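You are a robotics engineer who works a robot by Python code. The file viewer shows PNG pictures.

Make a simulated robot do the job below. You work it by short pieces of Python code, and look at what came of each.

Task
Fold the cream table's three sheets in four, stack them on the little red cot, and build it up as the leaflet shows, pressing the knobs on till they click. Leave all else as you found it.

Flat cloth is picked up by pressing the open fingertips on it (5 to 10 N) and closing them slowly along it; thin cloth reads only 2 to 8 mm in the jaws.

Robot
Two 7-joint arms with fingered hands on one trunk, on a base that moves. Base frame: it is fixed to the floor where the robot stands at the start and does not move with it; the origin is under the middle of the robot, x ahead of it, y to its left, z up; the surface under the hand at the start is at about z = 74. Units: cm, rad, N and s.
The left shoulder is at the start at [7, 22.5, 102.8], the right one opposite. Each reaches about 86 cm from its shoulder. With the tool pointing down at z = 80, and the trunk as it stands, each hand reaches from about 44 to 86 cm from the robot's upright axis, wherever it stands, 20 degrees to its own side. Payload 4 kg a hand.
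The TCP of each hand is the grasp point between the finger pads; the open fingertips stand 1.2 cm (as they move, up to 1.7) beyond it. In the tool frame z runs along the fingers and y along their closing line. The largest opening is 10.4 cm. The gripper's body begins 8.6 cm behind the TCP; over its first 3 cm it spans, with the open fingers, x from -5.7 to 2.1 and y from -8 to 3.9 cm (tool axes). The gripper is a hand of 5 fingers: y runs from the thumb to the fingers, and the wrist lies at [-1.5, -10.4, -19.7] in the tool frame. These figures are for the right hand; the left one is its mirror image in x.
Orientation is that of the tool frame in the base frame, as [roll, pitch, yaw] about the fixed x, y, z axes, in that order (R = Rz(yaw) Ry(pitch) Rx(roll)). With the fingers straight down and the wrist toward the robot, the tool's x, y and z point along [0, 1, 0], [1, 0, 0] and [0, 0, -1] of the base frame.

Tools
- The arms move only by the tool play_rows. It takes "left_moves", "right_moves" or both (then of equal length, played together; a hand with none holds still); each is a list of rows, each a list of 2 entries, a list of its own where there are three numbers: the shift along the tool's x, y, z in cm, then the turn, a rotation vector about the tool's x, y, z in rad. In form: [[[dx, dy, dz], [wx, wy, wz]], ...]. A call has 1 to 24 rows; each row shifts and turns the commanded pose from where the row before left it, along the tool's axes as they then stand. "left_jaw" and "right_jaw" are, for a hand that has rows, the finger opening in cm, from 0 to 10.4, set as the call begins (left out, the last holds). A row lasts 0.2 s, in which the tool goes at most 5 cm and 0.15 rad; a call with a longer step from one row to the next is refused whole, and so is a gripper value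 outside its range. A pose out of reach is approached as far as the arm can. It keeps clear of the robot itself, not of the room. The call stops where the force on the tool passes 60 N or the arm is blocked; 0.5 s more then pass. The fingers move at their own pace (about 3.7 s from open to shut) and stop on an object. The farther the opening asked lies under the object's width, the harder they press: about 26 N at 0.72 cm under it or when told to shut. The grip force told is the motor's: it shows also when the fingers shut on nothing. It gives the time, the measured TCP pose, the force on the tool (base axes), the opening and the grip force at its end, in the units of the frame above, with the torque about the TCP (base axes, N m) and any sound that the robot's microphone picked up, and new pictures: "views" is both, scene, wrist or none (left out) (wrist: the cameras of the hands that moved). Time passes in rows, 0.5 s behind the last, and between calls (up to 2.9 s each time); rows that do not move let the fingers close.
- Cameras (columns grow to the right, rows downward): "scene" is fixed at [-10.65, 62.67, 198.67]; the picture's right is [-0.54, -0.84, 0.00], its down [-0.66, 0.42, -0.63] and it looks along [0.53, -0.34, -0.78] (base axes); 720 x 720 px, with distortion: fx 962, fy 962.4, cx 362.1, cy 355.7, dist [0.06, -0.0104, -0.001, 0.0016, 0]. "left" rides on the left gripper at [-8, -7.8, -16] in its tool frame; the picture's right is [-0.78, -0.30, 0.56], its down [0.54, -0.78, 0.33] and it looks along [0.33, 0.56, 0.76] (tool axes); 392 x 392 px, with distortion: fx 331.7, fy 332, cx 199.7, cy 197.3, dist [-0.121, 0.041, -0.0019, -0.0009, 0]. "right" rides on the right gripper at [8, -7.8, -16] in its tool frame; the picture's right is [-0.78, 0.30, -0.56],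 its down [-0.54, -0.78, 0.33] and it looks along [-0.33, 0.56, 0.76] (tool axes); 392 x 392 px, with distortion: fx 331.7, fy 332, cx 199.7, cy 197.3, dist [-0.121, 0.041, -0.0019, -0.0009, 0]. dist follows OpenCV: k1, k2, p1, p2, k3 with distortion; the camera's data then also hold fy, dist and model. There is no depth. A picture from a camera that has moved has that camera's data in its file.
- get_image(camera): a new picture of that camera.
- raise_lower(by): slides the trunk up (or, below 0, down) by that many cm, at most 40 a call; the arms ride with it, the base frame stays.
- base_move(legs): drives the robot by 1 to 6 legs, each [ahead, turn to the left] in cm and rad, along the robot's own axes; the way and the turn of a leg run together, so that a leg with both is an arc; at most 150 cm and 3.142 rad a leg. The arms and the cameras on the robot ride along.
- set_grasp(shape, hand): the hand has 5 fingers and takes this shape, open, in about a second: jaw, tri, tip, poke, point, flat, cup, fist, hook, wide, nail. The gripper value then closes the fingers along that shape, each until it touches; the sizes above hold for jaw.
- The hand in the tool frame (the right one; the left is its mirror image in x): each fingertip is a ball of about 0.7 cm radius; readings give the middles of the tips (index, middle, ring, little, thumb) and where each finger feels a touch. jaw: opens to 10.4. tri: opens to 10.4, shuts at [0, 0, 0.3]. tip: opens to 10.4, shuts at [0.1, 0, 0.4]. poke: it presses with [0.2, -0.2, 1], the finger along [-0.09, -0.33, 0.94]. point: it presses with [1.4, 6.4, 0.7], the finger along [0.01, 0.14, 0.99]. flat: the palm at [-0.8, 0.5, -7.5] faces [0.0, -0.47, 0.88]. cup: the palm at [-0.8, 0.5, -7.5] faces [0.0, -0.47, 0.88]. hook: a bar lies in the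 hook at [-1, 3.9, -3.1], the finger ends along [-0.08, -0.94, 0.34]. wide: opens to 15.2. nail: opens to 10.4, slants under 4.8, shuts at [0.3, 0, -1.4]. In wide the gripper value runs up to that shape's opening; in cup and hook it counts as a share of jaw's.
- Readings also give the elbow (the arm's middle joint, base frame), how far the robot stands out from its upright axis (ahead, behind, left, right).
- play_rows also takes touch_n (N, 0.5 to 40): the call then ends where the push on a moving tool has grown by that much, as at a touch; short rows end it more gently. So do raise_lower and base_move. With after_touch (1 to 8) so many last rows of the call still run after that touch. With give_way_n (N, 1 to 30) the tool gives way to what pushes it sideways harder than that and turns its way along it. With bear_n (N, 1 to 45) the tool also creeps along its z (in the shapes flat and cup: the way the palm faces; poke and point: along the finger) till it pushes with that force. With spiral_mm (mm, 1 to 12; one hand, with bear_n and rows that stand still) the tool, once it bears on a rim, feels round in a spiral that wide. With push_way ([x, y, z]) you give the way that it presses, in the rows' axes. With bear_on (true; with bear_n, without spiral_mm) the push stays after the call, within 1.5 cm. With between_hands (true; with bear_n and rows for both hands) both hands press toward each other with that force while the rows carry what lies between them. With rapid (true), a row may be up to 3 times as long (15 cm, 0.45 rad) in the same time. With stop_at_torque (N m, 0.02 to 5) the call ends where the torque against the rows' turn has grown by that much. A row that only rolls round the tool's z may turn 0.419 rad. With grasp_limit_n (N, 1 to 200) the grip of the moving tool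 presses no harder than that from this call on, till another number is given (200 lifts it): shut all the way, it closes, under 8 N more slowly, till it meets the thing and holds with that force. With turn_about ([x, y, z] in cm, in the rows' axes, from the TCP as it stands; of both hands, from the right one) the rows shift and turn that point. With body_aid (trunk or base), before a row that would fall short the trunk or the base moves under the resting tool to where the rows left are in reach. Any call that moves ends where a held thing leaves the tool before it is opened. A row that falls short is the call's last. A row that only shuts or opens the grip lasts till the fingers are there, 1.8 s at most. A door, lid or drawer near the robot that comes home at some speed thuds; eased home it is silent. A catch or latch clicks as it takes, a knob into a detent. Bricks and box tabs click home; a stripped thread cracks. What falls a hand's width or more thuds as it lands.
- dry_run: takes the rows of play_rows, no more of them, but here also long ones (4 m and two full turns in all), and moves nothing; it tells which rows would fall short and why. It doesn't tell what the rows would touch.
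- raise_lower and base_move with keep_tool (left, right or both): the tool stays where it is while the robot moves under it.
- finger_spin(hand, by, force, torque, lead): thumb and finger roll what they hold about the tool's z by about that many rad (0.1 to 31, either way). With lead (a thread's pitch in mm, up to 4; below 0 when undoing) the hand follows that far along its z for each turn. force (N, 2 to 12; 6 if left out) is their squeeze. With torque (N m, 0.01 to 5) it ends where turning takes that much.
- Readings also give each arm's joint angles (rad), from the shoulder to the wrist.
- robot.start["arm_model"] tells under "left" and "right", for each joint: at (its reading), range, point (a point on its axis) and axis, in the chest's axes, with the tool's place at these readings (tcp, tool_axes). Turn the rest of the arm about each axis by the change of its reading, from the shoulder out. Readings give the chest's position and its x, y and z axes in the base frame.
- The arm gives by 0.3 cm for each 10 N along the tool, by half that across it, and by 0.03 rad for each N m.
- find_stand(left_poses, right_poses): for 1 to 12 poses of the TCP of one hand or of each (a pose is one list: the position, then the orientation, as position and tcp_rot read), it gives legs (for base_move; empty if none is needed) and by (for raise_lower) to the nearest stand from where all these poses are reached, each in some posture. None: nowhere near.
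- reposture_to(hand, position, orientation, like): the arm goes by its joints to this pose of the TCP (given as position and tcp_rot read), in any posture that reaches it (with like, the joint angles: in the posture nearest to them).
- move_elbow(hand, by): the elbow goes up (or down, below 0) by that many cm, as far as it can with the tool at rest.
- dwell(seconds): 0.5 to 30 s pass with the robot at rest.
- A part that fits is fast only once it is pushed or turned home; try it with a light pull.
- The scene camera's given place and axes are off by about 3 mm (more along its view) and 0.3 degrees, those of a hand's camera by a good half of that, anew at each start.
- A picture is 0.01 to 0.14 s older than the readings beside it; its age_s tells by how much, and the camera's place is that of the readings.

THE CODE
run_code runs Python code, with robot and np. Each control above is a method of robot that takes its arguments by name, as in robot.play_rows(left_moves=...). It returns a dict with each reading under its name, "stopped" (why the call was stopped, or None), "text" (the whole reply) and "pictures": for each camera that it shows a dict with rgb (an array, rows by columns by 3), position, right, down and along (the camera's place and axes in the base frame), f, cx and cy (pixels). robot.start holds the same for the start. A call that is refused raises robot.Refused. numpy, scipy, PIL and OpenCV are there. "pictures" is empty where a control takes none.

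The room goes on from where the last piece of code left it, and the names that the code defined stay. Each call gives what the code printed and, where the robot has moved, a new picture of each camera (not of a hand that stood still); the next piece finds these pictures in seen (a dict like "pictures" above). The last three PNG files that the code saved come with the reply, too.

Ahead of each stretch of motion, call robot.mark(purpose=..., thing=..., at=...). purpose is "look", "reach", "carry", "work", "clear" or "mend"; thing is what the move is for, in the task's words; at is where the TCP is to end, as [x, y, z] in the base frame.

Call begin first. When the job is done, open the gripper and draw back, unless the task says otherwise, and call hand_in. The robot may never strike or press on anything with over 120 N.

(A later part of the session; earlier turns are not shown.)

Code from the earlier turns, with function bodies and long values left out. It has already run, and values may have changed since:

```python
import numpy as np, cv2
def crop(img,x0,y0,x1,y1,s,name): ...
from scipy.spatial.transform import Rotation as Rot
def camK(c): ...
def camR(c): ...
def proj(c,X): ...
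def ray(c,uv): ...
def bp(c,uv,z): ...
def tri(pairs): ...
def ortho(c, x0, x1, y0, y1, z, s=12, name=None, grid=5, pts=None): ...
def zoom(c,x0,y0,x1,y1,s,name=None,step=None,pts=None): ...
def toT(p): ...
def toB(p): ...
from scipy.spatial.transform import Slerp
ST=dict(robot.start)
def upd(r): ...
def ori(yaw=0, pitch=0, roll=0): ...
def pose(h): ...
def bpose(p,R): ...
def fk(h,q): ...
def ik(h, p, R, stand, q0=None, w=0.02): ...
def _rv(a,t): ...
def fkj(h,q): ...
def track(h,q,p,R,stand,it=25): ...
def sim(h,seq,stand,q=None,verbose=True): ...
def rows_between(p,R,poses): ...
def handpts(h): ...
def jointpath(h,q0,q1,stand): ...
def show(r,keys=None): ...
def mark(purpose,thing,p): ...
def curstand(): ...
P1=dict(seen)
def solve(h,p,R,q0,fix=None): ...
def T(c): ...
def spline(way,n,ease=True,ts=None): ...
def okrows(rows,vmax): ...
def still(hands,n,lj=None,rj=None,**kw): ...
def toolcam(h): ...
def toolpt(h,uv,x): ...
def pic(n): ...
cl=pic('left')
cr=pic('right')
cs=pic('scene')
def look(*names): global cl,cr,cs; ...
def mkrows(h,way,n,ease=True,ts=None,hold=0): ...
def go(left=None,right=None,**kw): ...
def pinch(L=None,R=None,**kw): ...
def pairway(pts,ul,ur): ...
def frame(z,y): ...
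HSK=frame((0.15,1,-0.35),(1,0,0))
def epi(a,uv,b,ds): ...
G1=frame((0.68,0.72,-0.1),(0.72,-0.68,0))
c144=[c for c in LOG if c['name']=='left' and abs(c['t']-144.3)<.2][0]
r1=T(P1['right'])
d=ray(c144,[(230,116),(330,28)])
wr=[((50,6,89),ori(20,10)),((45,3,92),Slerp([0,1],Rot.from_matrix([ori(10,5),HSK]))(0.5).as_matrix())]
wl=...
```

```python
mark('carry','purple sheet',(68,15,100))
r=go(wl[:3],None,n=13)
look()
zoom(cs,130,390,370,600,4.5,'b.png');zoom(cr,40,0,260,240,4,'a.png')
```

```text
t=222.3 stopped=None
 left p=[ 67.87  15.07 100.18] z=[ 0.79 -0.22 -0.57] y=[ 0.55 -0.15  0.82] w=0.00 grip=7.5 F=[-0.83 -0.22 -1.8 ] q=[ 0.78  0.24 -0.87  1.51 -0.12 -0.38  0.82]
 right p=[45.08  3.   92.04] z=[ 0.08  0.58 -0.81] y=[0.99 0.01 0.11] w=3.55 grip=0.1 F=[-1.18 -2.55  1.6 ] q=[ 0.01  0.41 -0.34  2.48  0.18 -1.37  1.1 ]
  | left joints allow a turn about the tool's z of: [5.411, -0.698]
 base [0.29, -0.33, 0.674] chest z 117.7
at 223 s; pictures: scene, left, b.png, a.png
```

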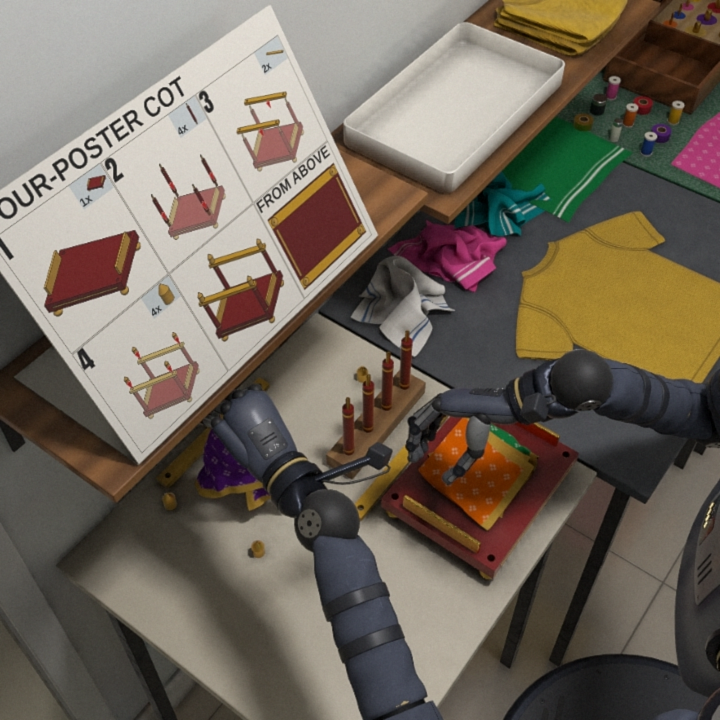

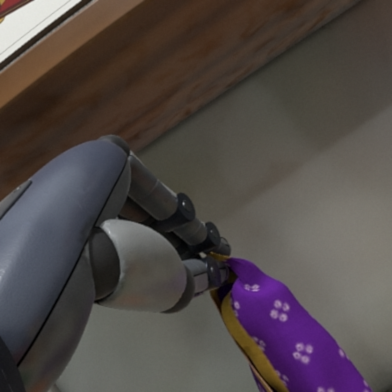

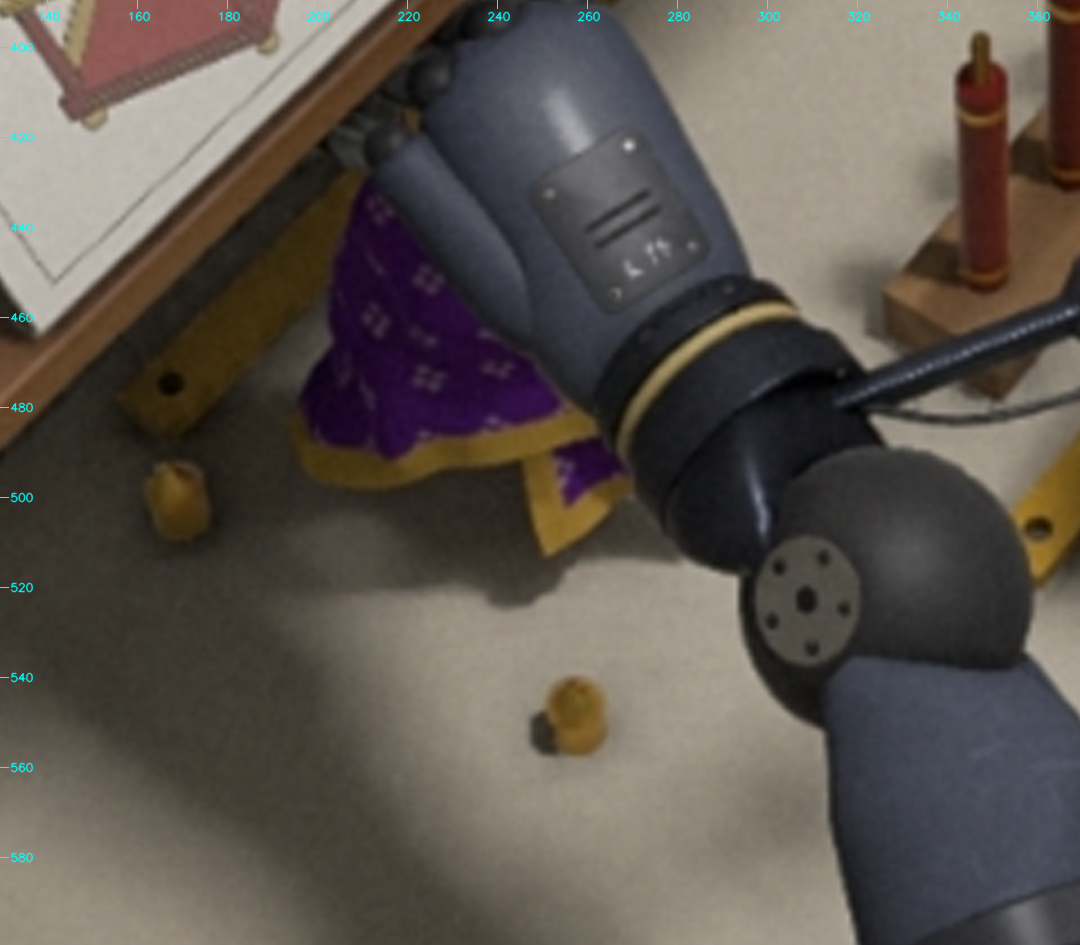

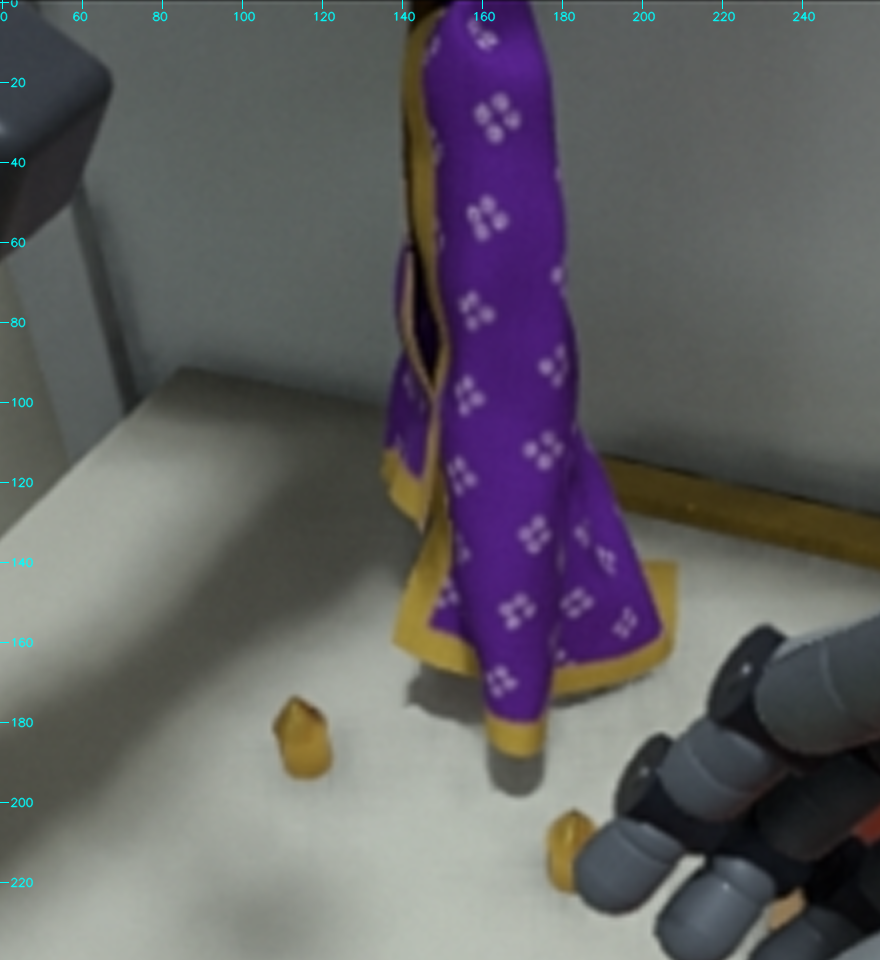

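```python
wl=[((62,15.8,103),ori(-15,50)),((55,18.5,108),ori(-8,42)),((48,27,109),ori(35,35))]
t=go(wl,None,n=14,dry=True)
if 'every row' in t:
    mark('carry','purple sheet',(48,27,109))
    r=go(wl,[((45,3,92),pose('right')[1]),((44,3.5,92.5),pose('right')[1]),((41,7,93),HSK)],n=14)
    r=robot.dwell(seconds=1.0);upd(r)
    look()
    zoom(cs,200,430,460,720,3.6,'b.png');zoom(cr,0,100,260,392,3.6,'a.png')
```

```text
dry n=14: every row is in reach
t=225.0 stopped=None
 left p=[ 59.09  16.67 104.94] z=[ 0.72 -0.16 -0.68] y=[ 0.66 -0.15  0.73] w=0.00 grip=7.5 F=[-0.63  0.02 -0.5 ] q=[ 0.85  0.45 -0.93  1.95  0.1  -0.82  0.81]
 right p=[43.52  4.21 92.48] z=[ 0.09  0.64 -0.77] y=[ 0.99 -0.    0.11] w=3.55 grip=0.1 F=[-0.73 -3.36  0.8 ] q=[-0.04  0.37 -0.36  2.51  0.14 -1.33  1.13]
  | right hand out of reach, approached as far as the arm can: row 4 (row 4: joint 4 at its end (1 is at the shoulder); short by 0.7 cm and 0.052 rad)
  | left joints allow a turn about the tool's z of: [0.873, -1.222]
  | right joints allow a turn about the tool's z of: [0.698, -1.047]
 base [0.29, -0.33, 0.674] chest z 117.7
at 226 s; pictures: scene, right, left, b.png, a.png
```

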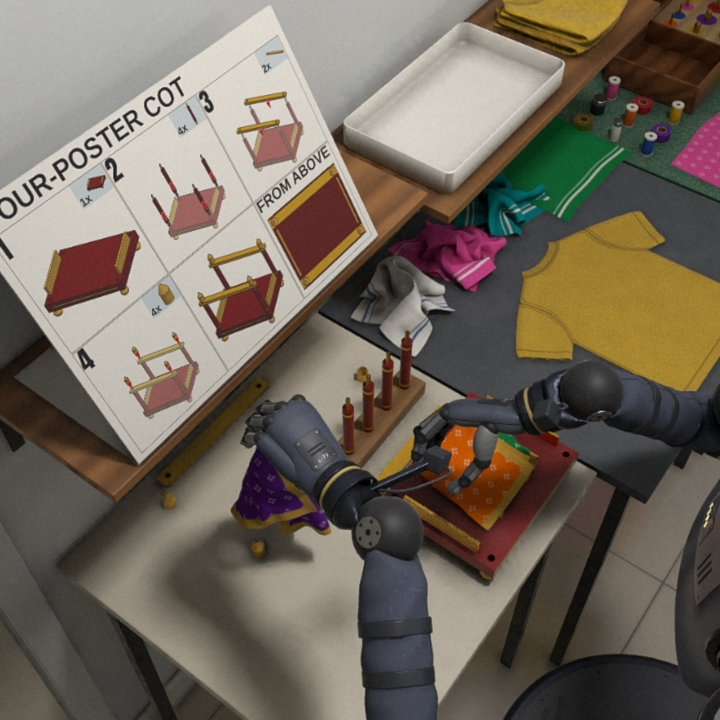

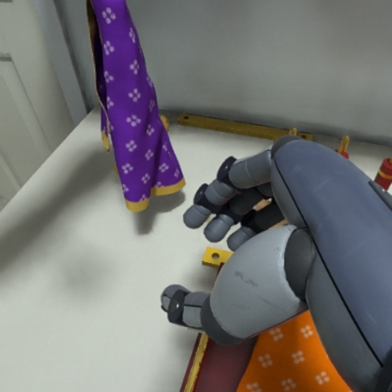

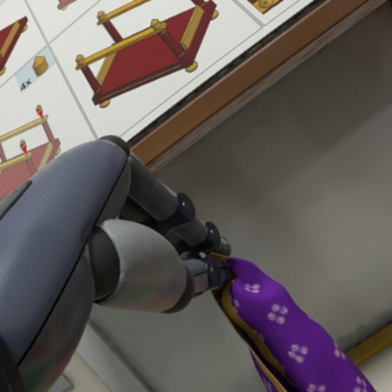

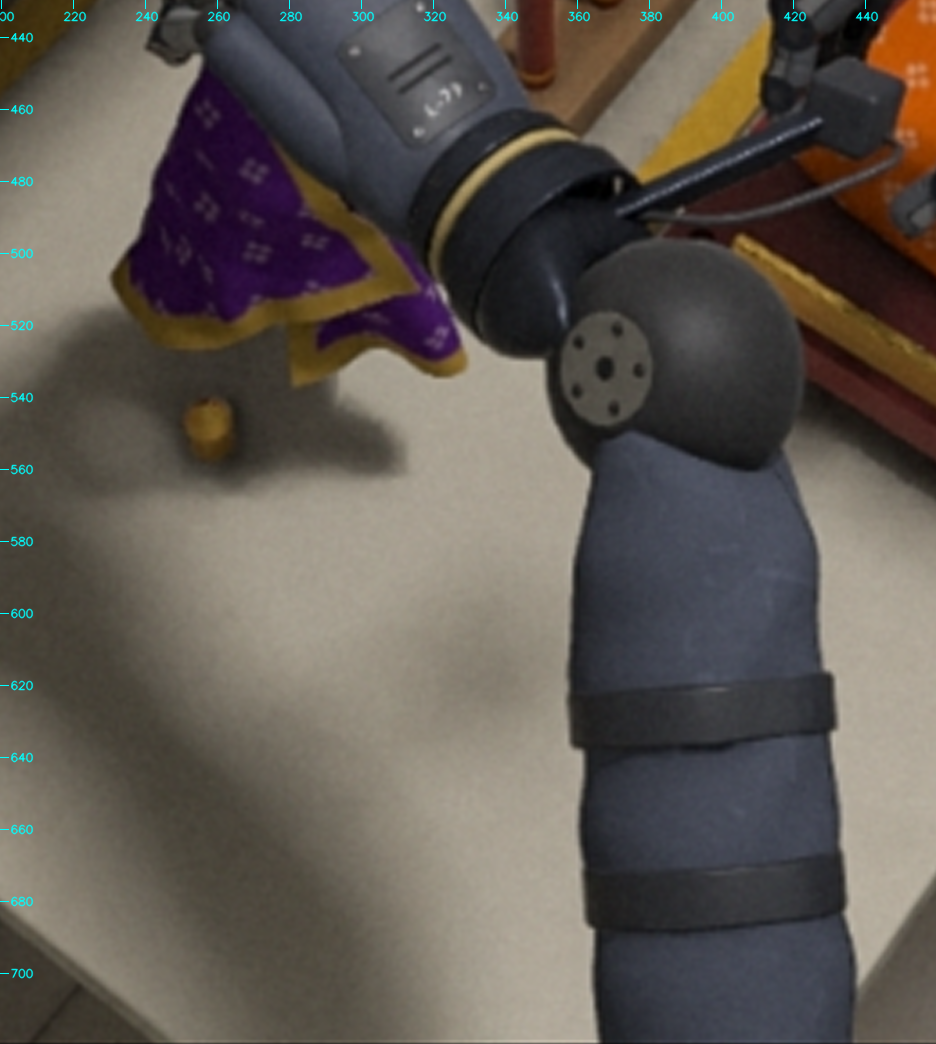

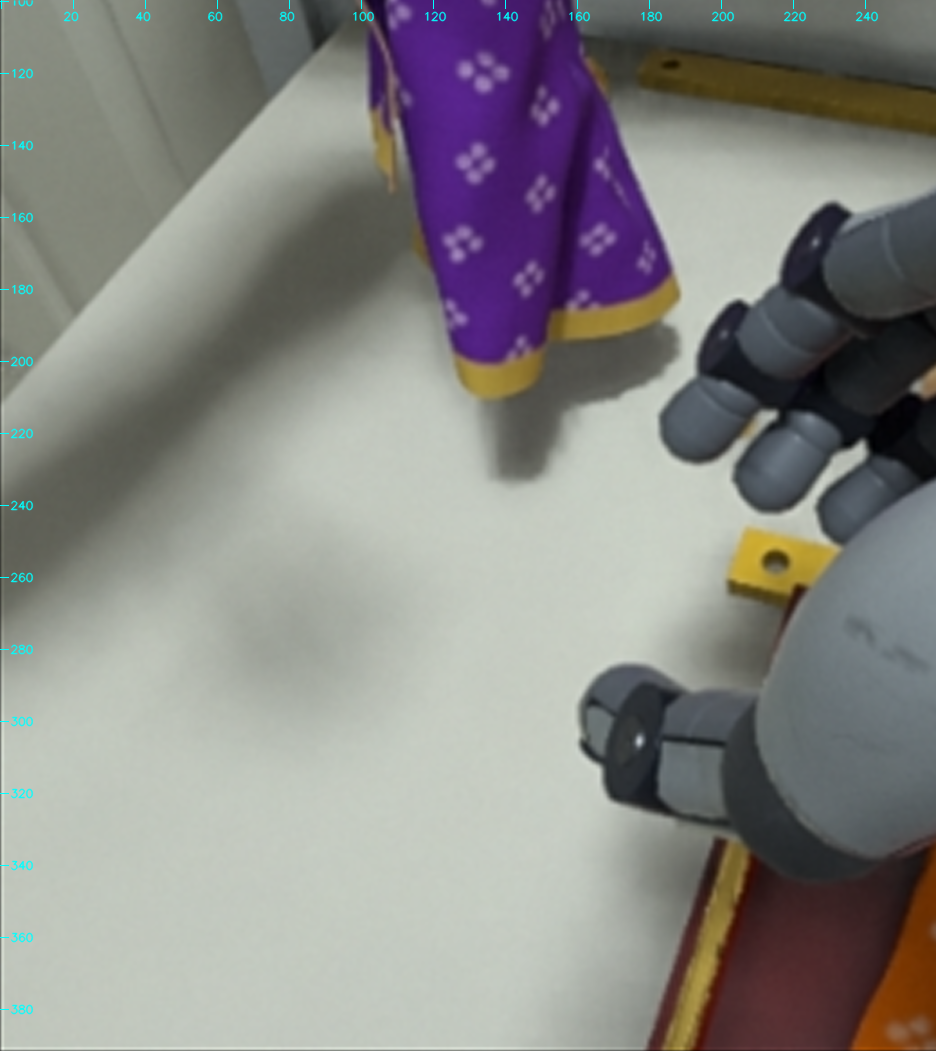

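```python
print('FL',tri([(cs,(315.5,511)),(cr,(108.5,153))]))
print('NR',tri([(cs,(281,537)),(cr,(115,170))]))
print('lobe',tri([(cs,(325,534)),(cr,(135,210))]))
print('leftlobe',tri([(cs,(245,526)),(cr,(103,140))]))
zoom(cr,70,0,210,220,4.5,'a.png');zoom(cs,220,430,350,560,7,'b.png');zoom(cl,180,230,392,392,4.5,'c.png')
```

```text
FL (array([54.27, 16.25, 89.29]), [0.01, 0.01])
NR (array([58.17, 19.27, 82.76]), [0.13, 0.13])
lobe (array([54.1 , 14.92, 81.55]), [0.06, 0.06])
leftlobe (array([61.72, 21.94, 84.64]), [0.47, 0.47])
at 226 s; pictures: a.png, b.png, c.png
```

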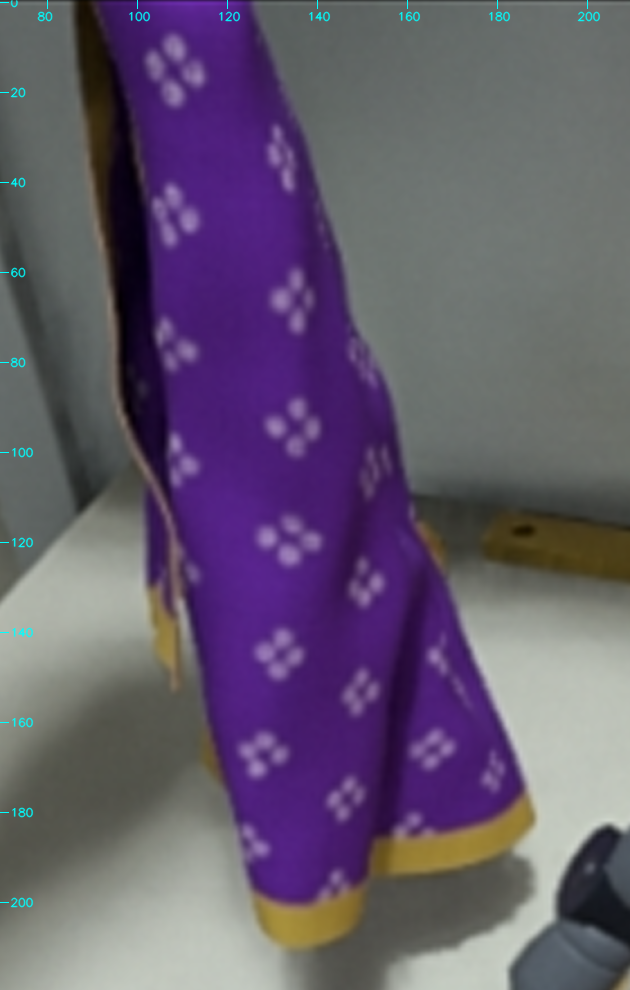

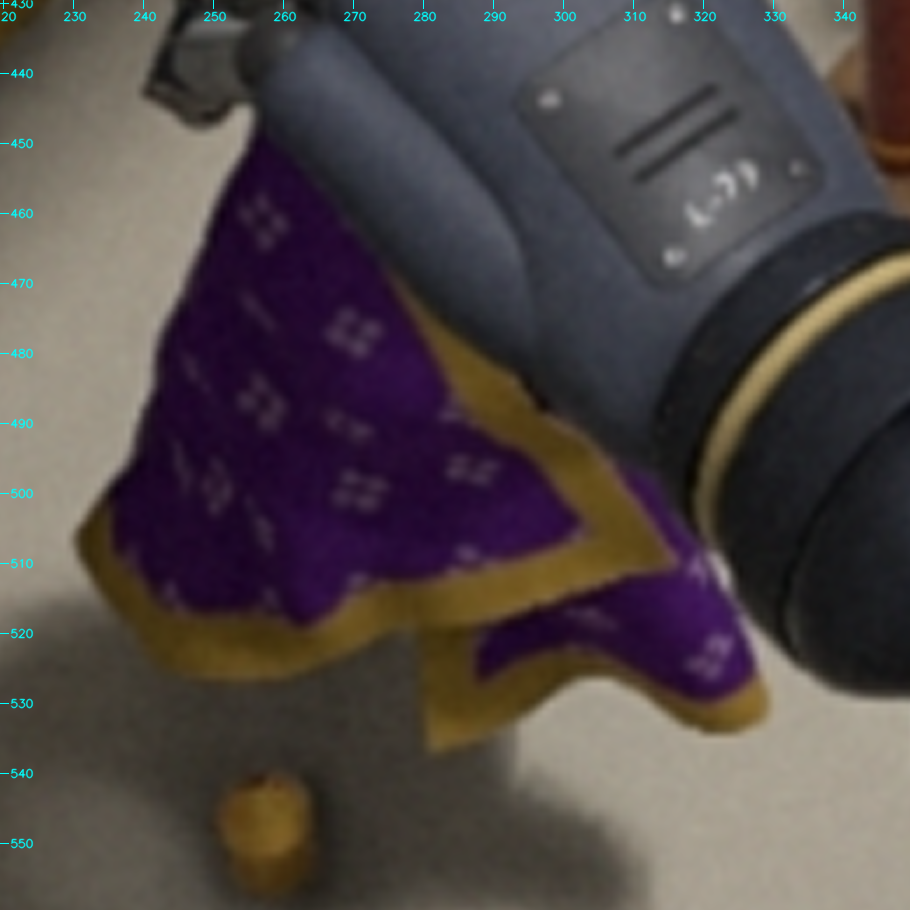

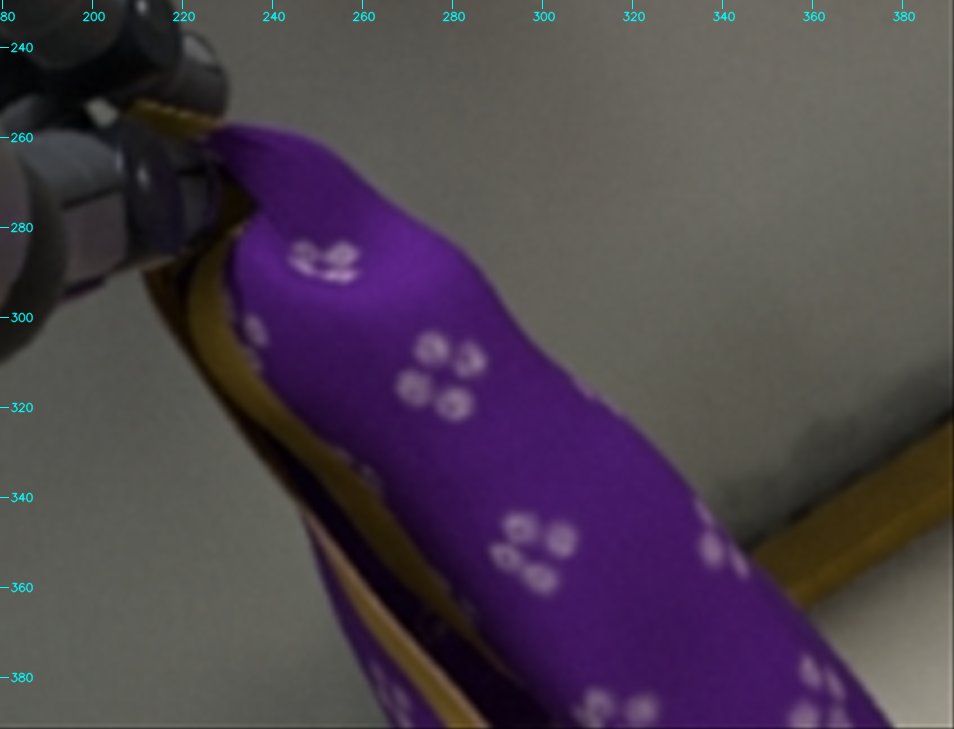

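```python
wl=[((56,18.5,106.5),ori(-13,44)),((52,22,107),ori(-13,42))]
pre=np.array([47.2,21.6,92.3])-7*G1[:,2]
wr=[((44.5,9,93),HSK),(pre,G1)]
t=go(wl,wr,n=12,dry=True)
if 'every row' in t:
    mark('reach','purple sheet',pre)
    r=go(wl,wr,n=12,rj=3.0)
    r=robot.dwell(seconds=1.0);upd(r)
    look()
    zoom(cs,240,470,420,650,5,'b.png');zoom(cr,0,150,260,392,3.8,'a.png')
```

```text
dry n=12: every row is in reach
t=232.9 stopped=None
 left p=[ 52.02  21.92 106.96] z=[ 0.66 -0.15 -0.74] y=[ 0.72 -0.16  0.67] w=0.00 grip=7.5 F=[ 0.68 -1.32  0.2 ] q=[ 0.87  0.72 -0.87  2.2   0.33 -0.92  0.82]
 right p=[42.38 16.51 92.98] z=[ 0.68  0.72 -0.1 ] y=[ 0.73 -0.69  0.  ] w=3.03 grip=0.2 F=[ 0.34 -6.75  2.6 ] q=[ 0.07  0.12 -1.09  1.99 -1.27 -1.33  2.71]
  | left joints allow a turn about the tool's z of: [0.698, -1.396]
  | right joints allow a turn about the tool's z of: [0.873, -6.109]
 base [0.29, -0.33, 0.674] chest z 117.6
at 234 s; pictures: scene, right, left, b.png, a.png
```

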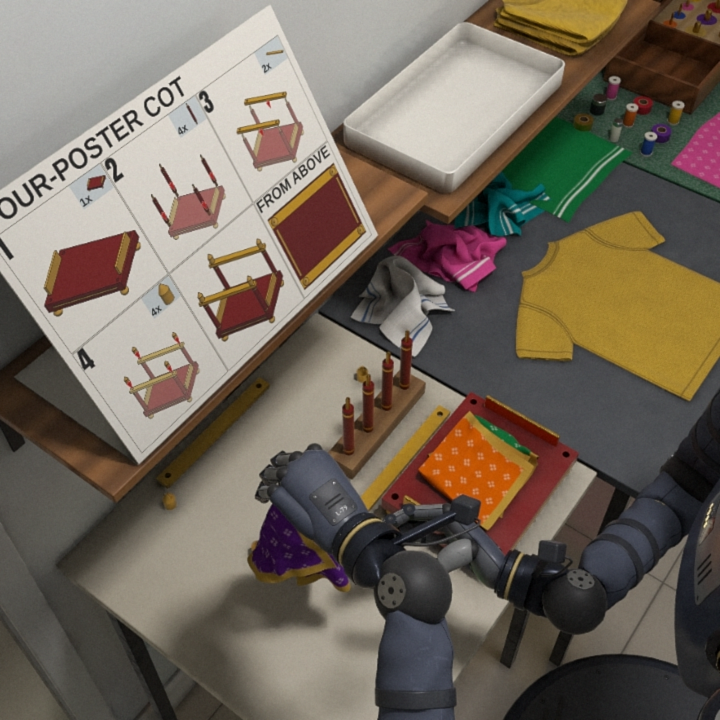

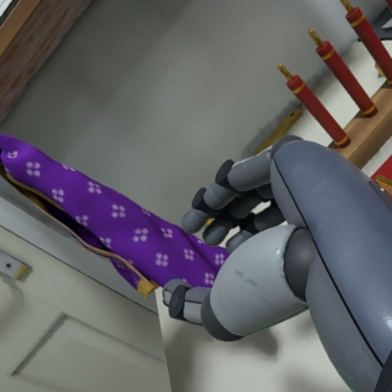

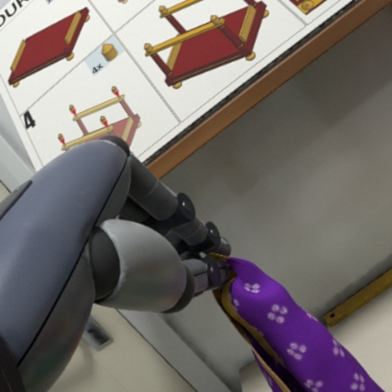

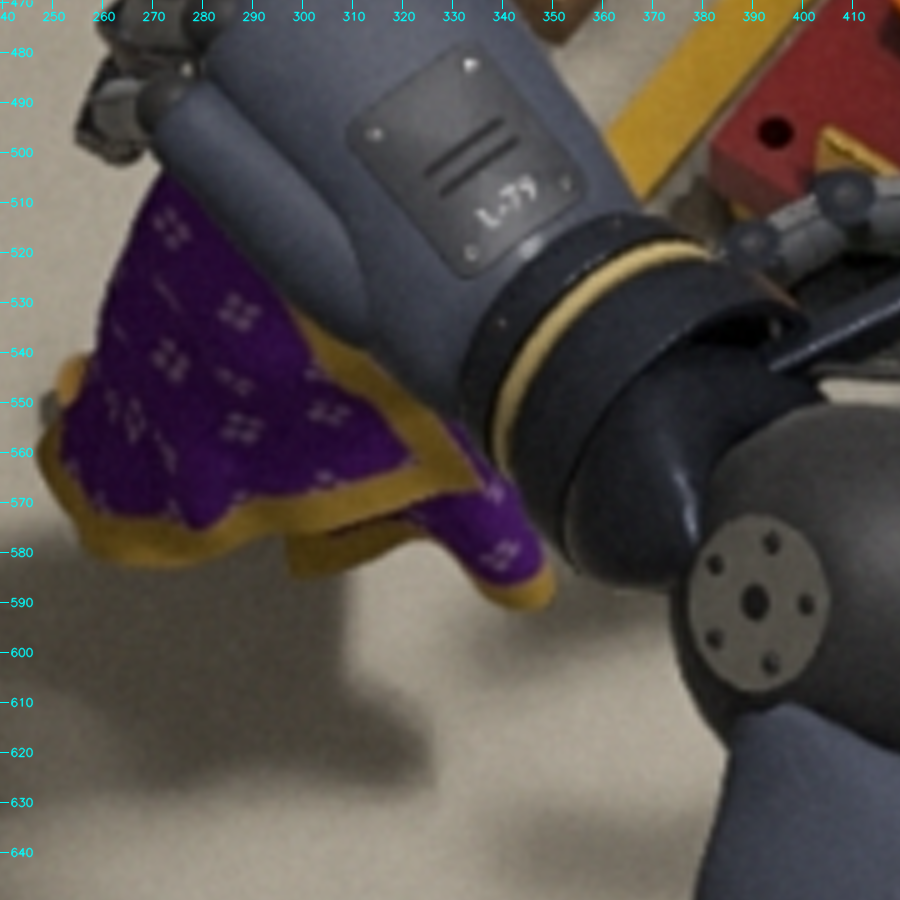

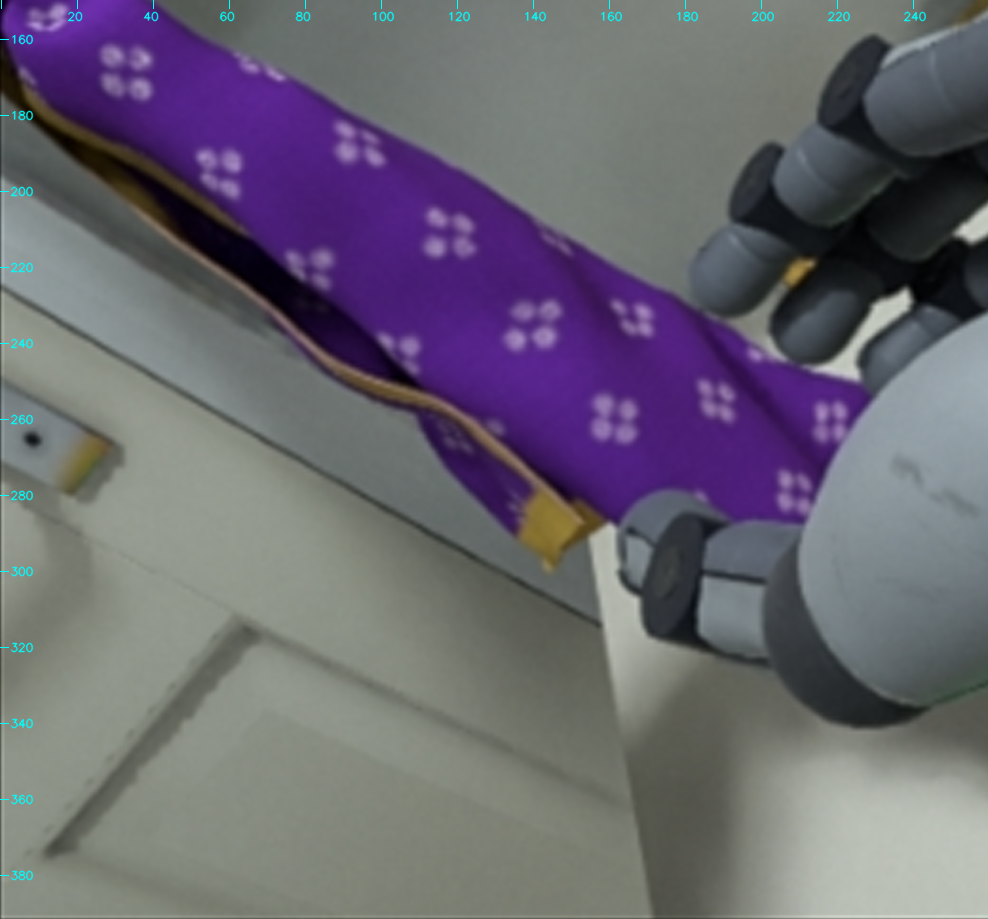

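```python
X,e=tri([(cs,(336.5,567.5)),(cr,(154,289))]);print(X,e)
for a,b in [((324,549),(115,256)),((313,540),(92,248)),((304,574),(144,299)),((300,585),(156,287))]: print(tri([(cs,a),(cr,b)]))
for uv in [(161,259),(140,235),(186,281)]:
    Pp,q=epi(cr,uv,cs,[24,25,26,27,28,29]);print(uv);[print('  ',a,b) for a,b in zip(Pp,q)]
zoom(cr,100,230,200,330,9,'a.png')
```

```text
[46.62 21.63 91.2 ] [0.01, 0.01]
(array([48.24, 21.86, 94.58]), [0.06, 0.06])
(array([49.28, 22.57, 96.19]), [0.18, 0.18])
(array([49.58, 24.32, 89.75]), [0.22, 0.22])
(array([50.4 , 24.32, 88.35]), [0.92, 0.92])
(161, 259)
   [46.57 19.3  92.46] [348.28 549.08]
   [47.41 19.66 92.04] [341.13 549.06]
   [48.24 20.01 91.63] [334.04 549.04]
   [49.08 20.36 91.21] [327.   549.02]
   [49.92 20.71 90.79] [320.02 549.01]
   [50.76 21.07 90.38] [313.08 548.99]
(140, 235)
   [47.56 19.04 94.48] [342.91 535.1 ]
   [48.44 19.38 94.15] [335.49 534.55]
   [49.31 19.72 93.82] [328.12 534.01]
   [50.19 20.07 93.49] [320.8  533.47]
   [51.07 20.41 93.16] [313.54 532.94]
   [51.95 20.75 92.82] [306.33 532.41]
(186, 281)
   [45.44 19.22 90.4 ] [356.17 561.58]
   [46.23 19.57 89.89] [349.39 562.02]
   [47.02 19.92 89.39] [342.67 562.46]
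   [47.81 20.27 88.89] [336.  562.9]
   [48.6  20.62 88.38] [329.39 563.34]
   [49.39 20.97 87.88] [322.83 563.77]
at 234 s; pictures: a.png
```

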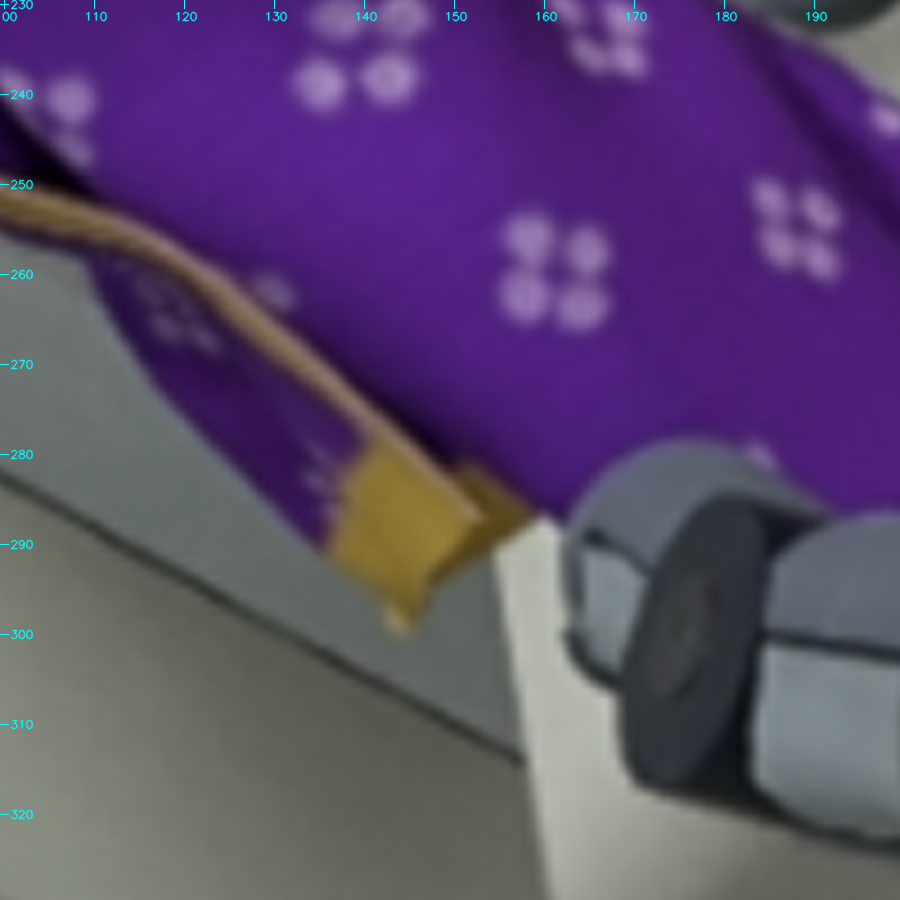

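```python
a=np.radians(33);G2=frame((np.cos(a),np.sin(a),-0.08),(np.sin(a),-np.cos(a),0))
tg=np.array([47.2,22.3,91.65])
w=[(tg-3.2*G2[:,2],G2),(tg,G2)]
t=go(None,w,n=9,dry=True)
if 'every row' in t:
    mark('reach','purple sheet',tg)
    r=go(None,w,n=9,rj=2.1,ts=[0,5,9],hold=1)
    look()
    zoom(cr,100,180,260,350,5.5,'a.png')
```

```text
dry n=9: every row is in reach
t=236.6 stopped=None
 left p=[ 52.04  21.95 106.96] z=[ 0.66 -0.15 -0.74] y=[ 0.72 -0.16  0.67] w=0.00 grip=7.4 F=[-0.27 -0.43  0.1 ] q=[ 0.87  0.72 -0.87  2.2   0.33 -0.92  0.82]
 right p=[47.21 22.35 91.59] z=[ 0.84  0.54 -0.08] y=[ 0.54 -0.84  0.  ] w=2.29 grip=0.0 F=[ 0.16 -7.22  2.4 ] q=[ 0.36 -0.11 -1.18  1.54 -1.22 -1.63  2.89]
  | right joints allow a turn about the tool's z of: [0.0, -4.887]
 base [0.29, -0.33, 0.674] chest z 117.6
at 237 s; pictures: scene, right, a.png
```

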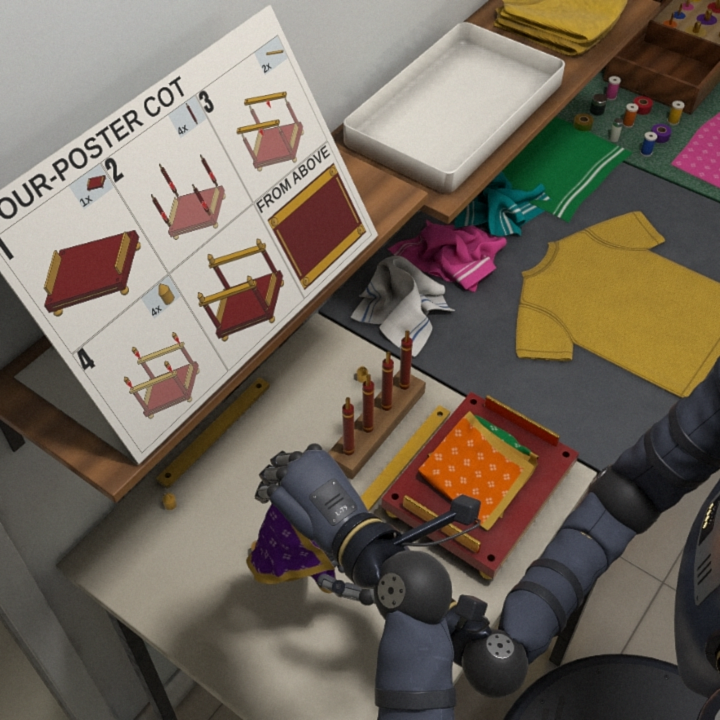

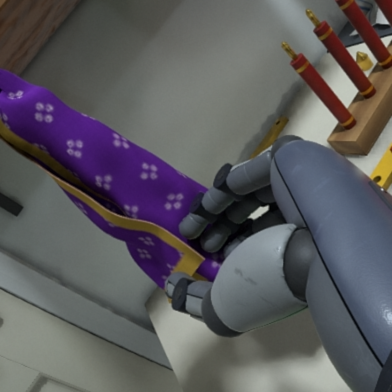

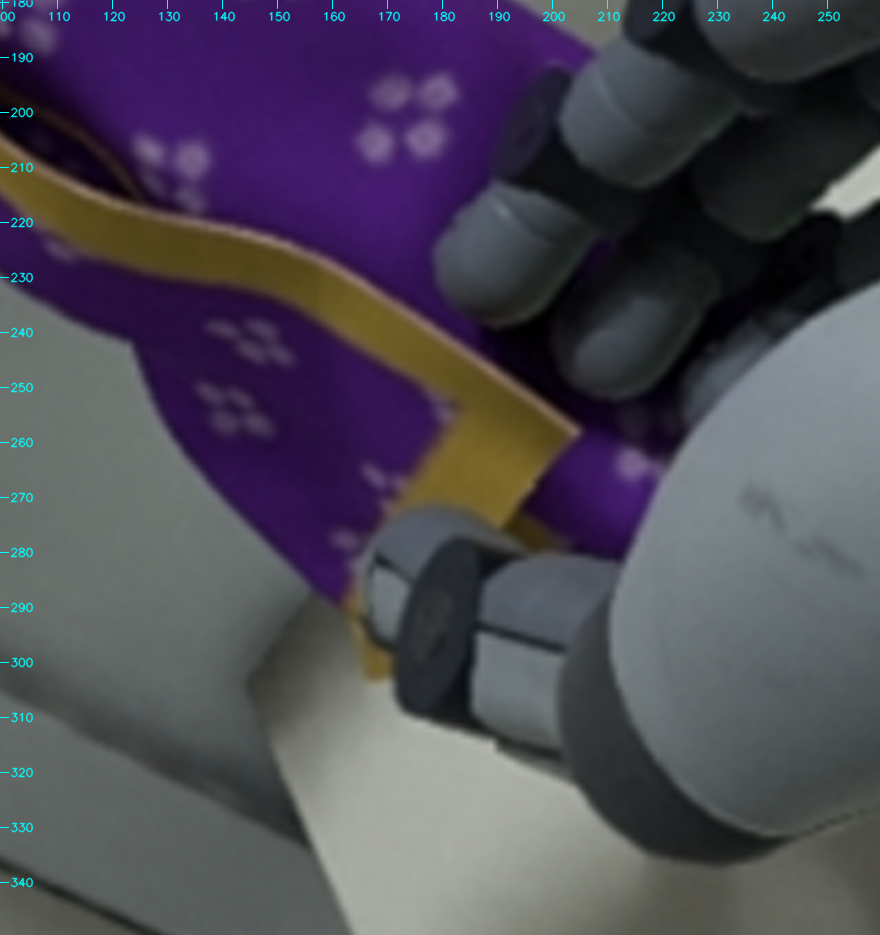

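```python
mark('work','purple sheet',tg)
r=still(['right'],6,rj=0,grasp_limit_n=12)
print(ST['right_fingertips'],np.linalg.norm(pose('left')[0]-pose('right')[0]))
look('right');zoom(cr,100,180,260,350,5.5,'a.png')
```

```text
t=240.2 stopped=None
 left p=[ 52.02  21.94 106.98] z=[ 0.66 -0.15 -0.74] y=[ 0.72 -0.16  0.67] w=0.00 grip=7.3 F=[-0.31 -0.53  0.1 ] q=[ 0.87  0.72 -0.87  2.2   0.33 -0.92  0.82]
 right p=[47.19 22.32 91.61] z=[ 0.84  0.54 -0.09] y=[ 0.54 -0.84  0.  ] w=0.00 grip=11.6 F=[-0.23 -7.4   2.6 ] q=[ 0.36 -0.11 -1.18  1.55 -1.22 -1.63  2.88]
  | left_mean force: [-0.12, -0.57, 0.07]
  | right_mean force: [2.53, -6.79, 2.54]
  | right joints allow a turn about the tool's z of: [0.0, -4.887]
 base [0.29, -0.33, 0.674] chest z 117.6
[[0.7, 0.18, 0.38], [-1.08, -0.19, 0.32], [-2.69, 0.0, -0.06], [-4.34, 0.23, -1.24], [-0.1, -0.41, 0.22]] 16.117537032685863
at 240 s; pictures: scene, right, a.png
```

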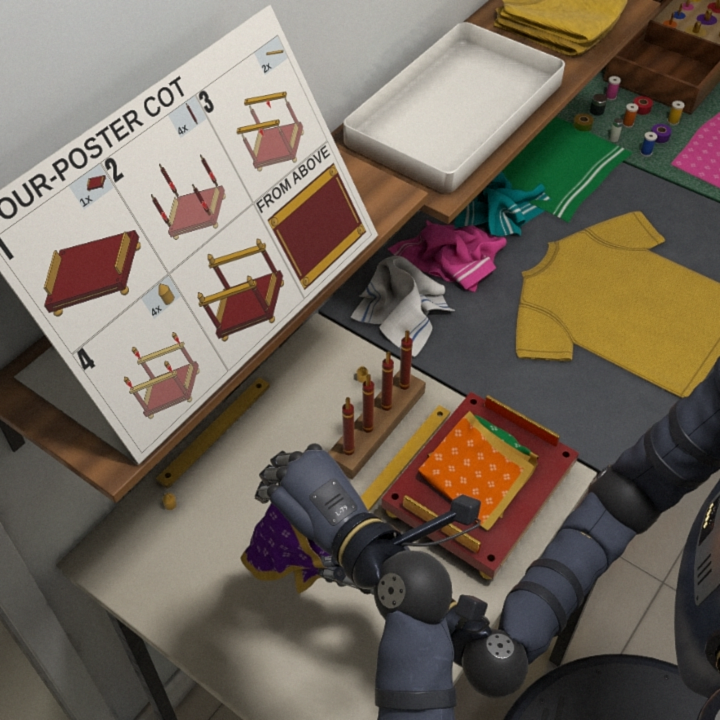

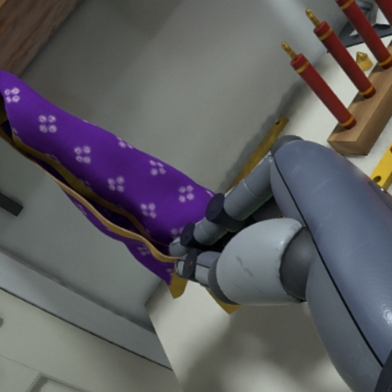

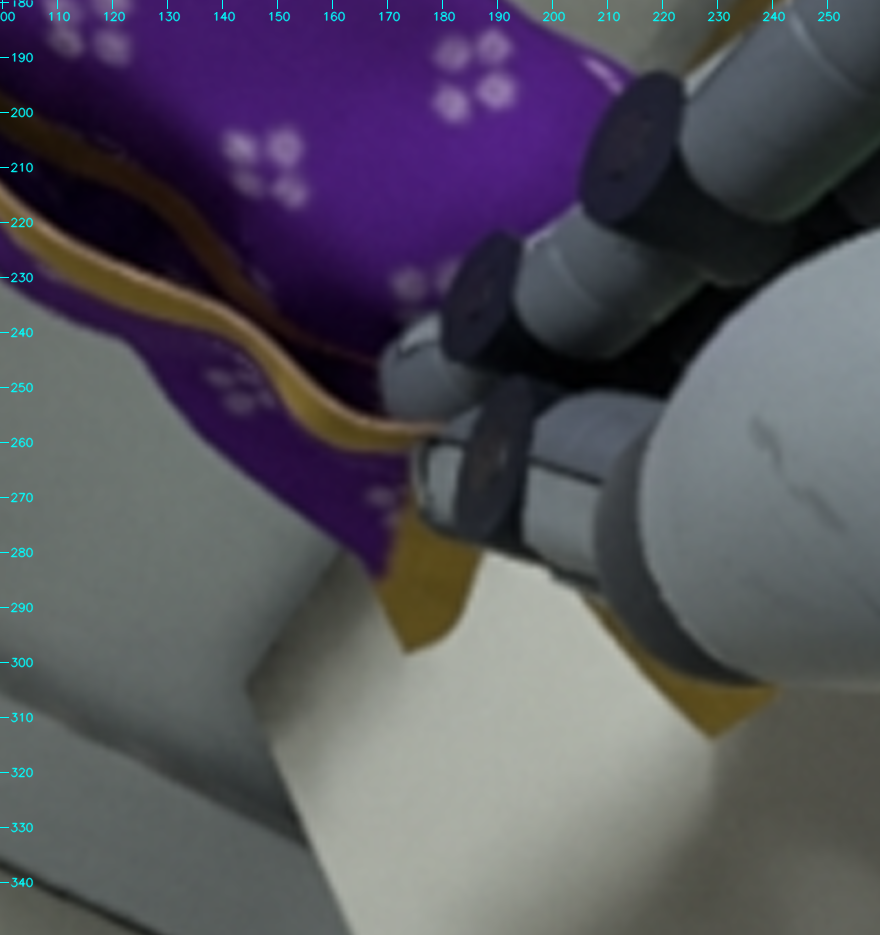

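```python
RR=ori(35,28)
wl=[((53,26,105),ori(-13,38)),((53.5,28.5,101),ori(-13,30))]
wr=[((47.5,17,94.5),Slerp([0,1],Rot.from_matrix([G2,RR]))(0.45).as_matrix()),((51,12.3,101),RR)]
t=go(wl,wr,n=12,dry=True)
if 'every row' in t:
    mark('work','purple sheet',(51,12.3,101))
    r=go(wl,wr,n=12)
    look()
    zoom(cs,150,400,480,720,3.2,'b.png')
```

```text
dry n=16: every row is in reach
t=243.9 stopped=None
 left p=[ 53.39  28.41 100.98] z=[ 0.49 -0.11 -0.87] y=[ 0.85 -0.19  0.5 ] w=0.00 grip=8.0 F=[-0.38 -3.28 -0.3 ] q=[ 0.93  0.84 -0.94  2.02  0.64 -0.83  0.64]
 right p=[ 51.05  12.26 100.98] z=[ 0.38  0.27 -0.88] y=[0.72 0.51 0.47] w=0.00 grip=11.5 F=[0.05 0.41 1.2 ] q=[ 1.05  0.63 -1.17  2.27  0.25 -1.4   1.13]
  | left joints allow a turn about the tool's z of: [3.491, -2.269]
  | right joints allow a turn about the tool's z of: [0.698, -4.363]
 base [0.29, -0.33, 0.674] chest z 117.7
at 244 s; pictures: scene, right, left, b.png
```

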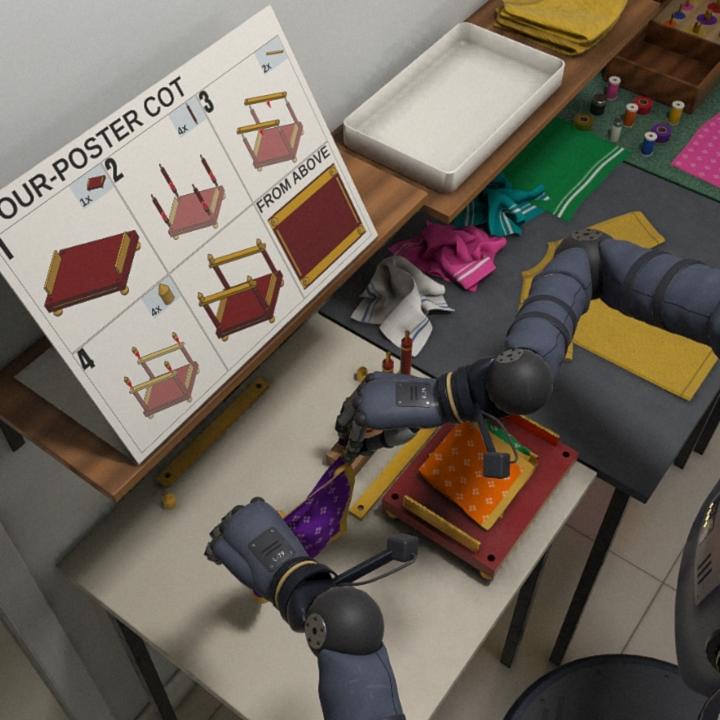

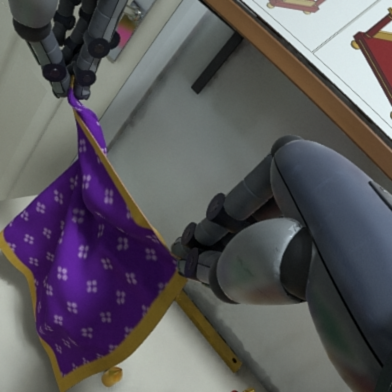

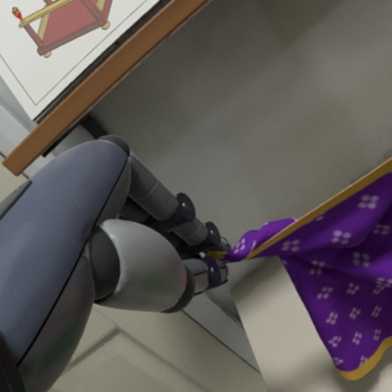

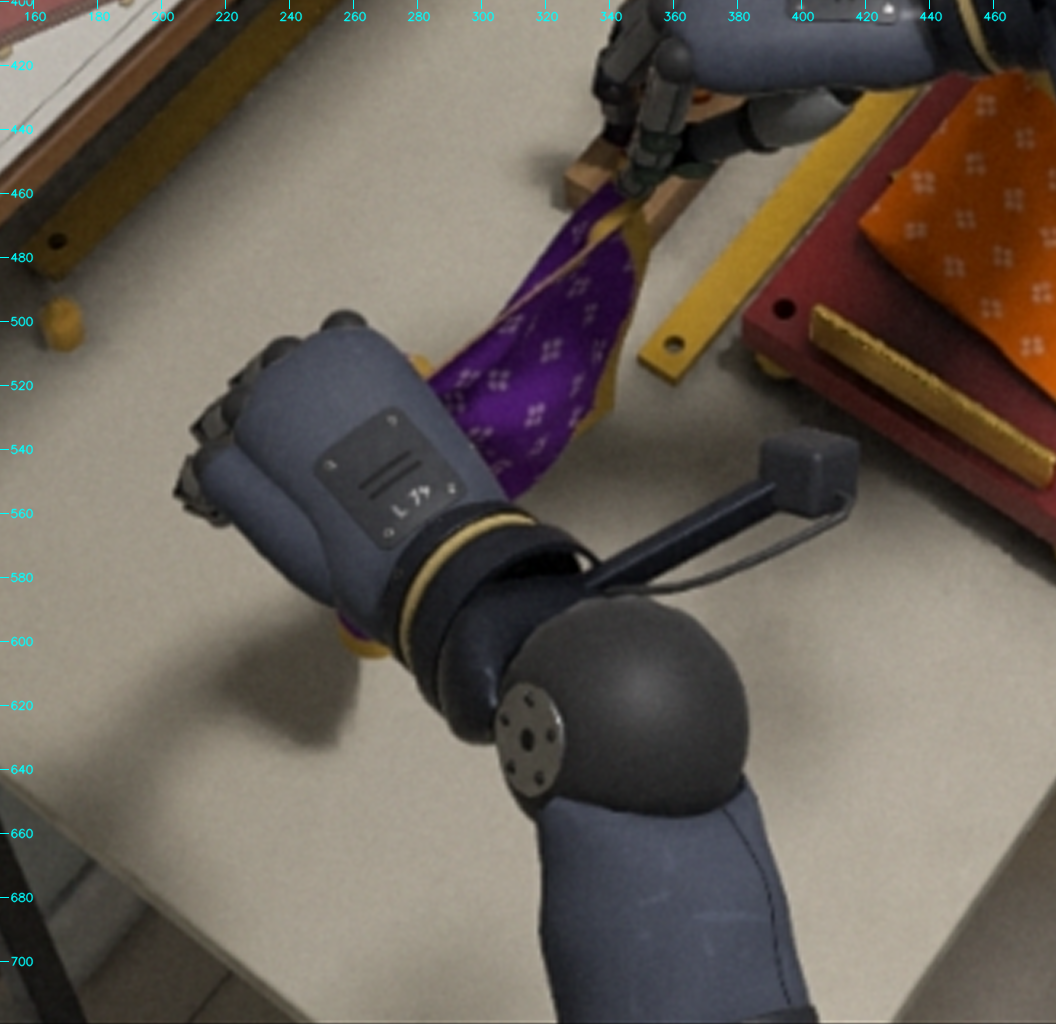

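```python
look('left','right','scene')
print(pose('left'),pose('right'))
import inspect
from PIL import Image
Image.fromarray(cs['rgb']).resize((1080,1080)).save('s.png')
Image.fromarray(cl['rgb']).resize((784,784)).save('l.png')
Image.fromarray(cr['rgb']).resize((784,784)).save('r.png')
```

```text
(array([ 53.39,  28.41, 100.98]), array([[ 0.22,  0.85,  0.49],
       [ 0.98, -0.19, -0.11],
       [-0.  ,  0.5 , -0.87]])) (array([ 51.05,  12.26, 100.98]), array([[-0.58,  0.72,  0.38],
       [ 0.82,  0.51,  0.27],
       [ 0.  ,  0.47, -0.88]]))
at 248 s; pictures: s.png, l.png, r.png
```

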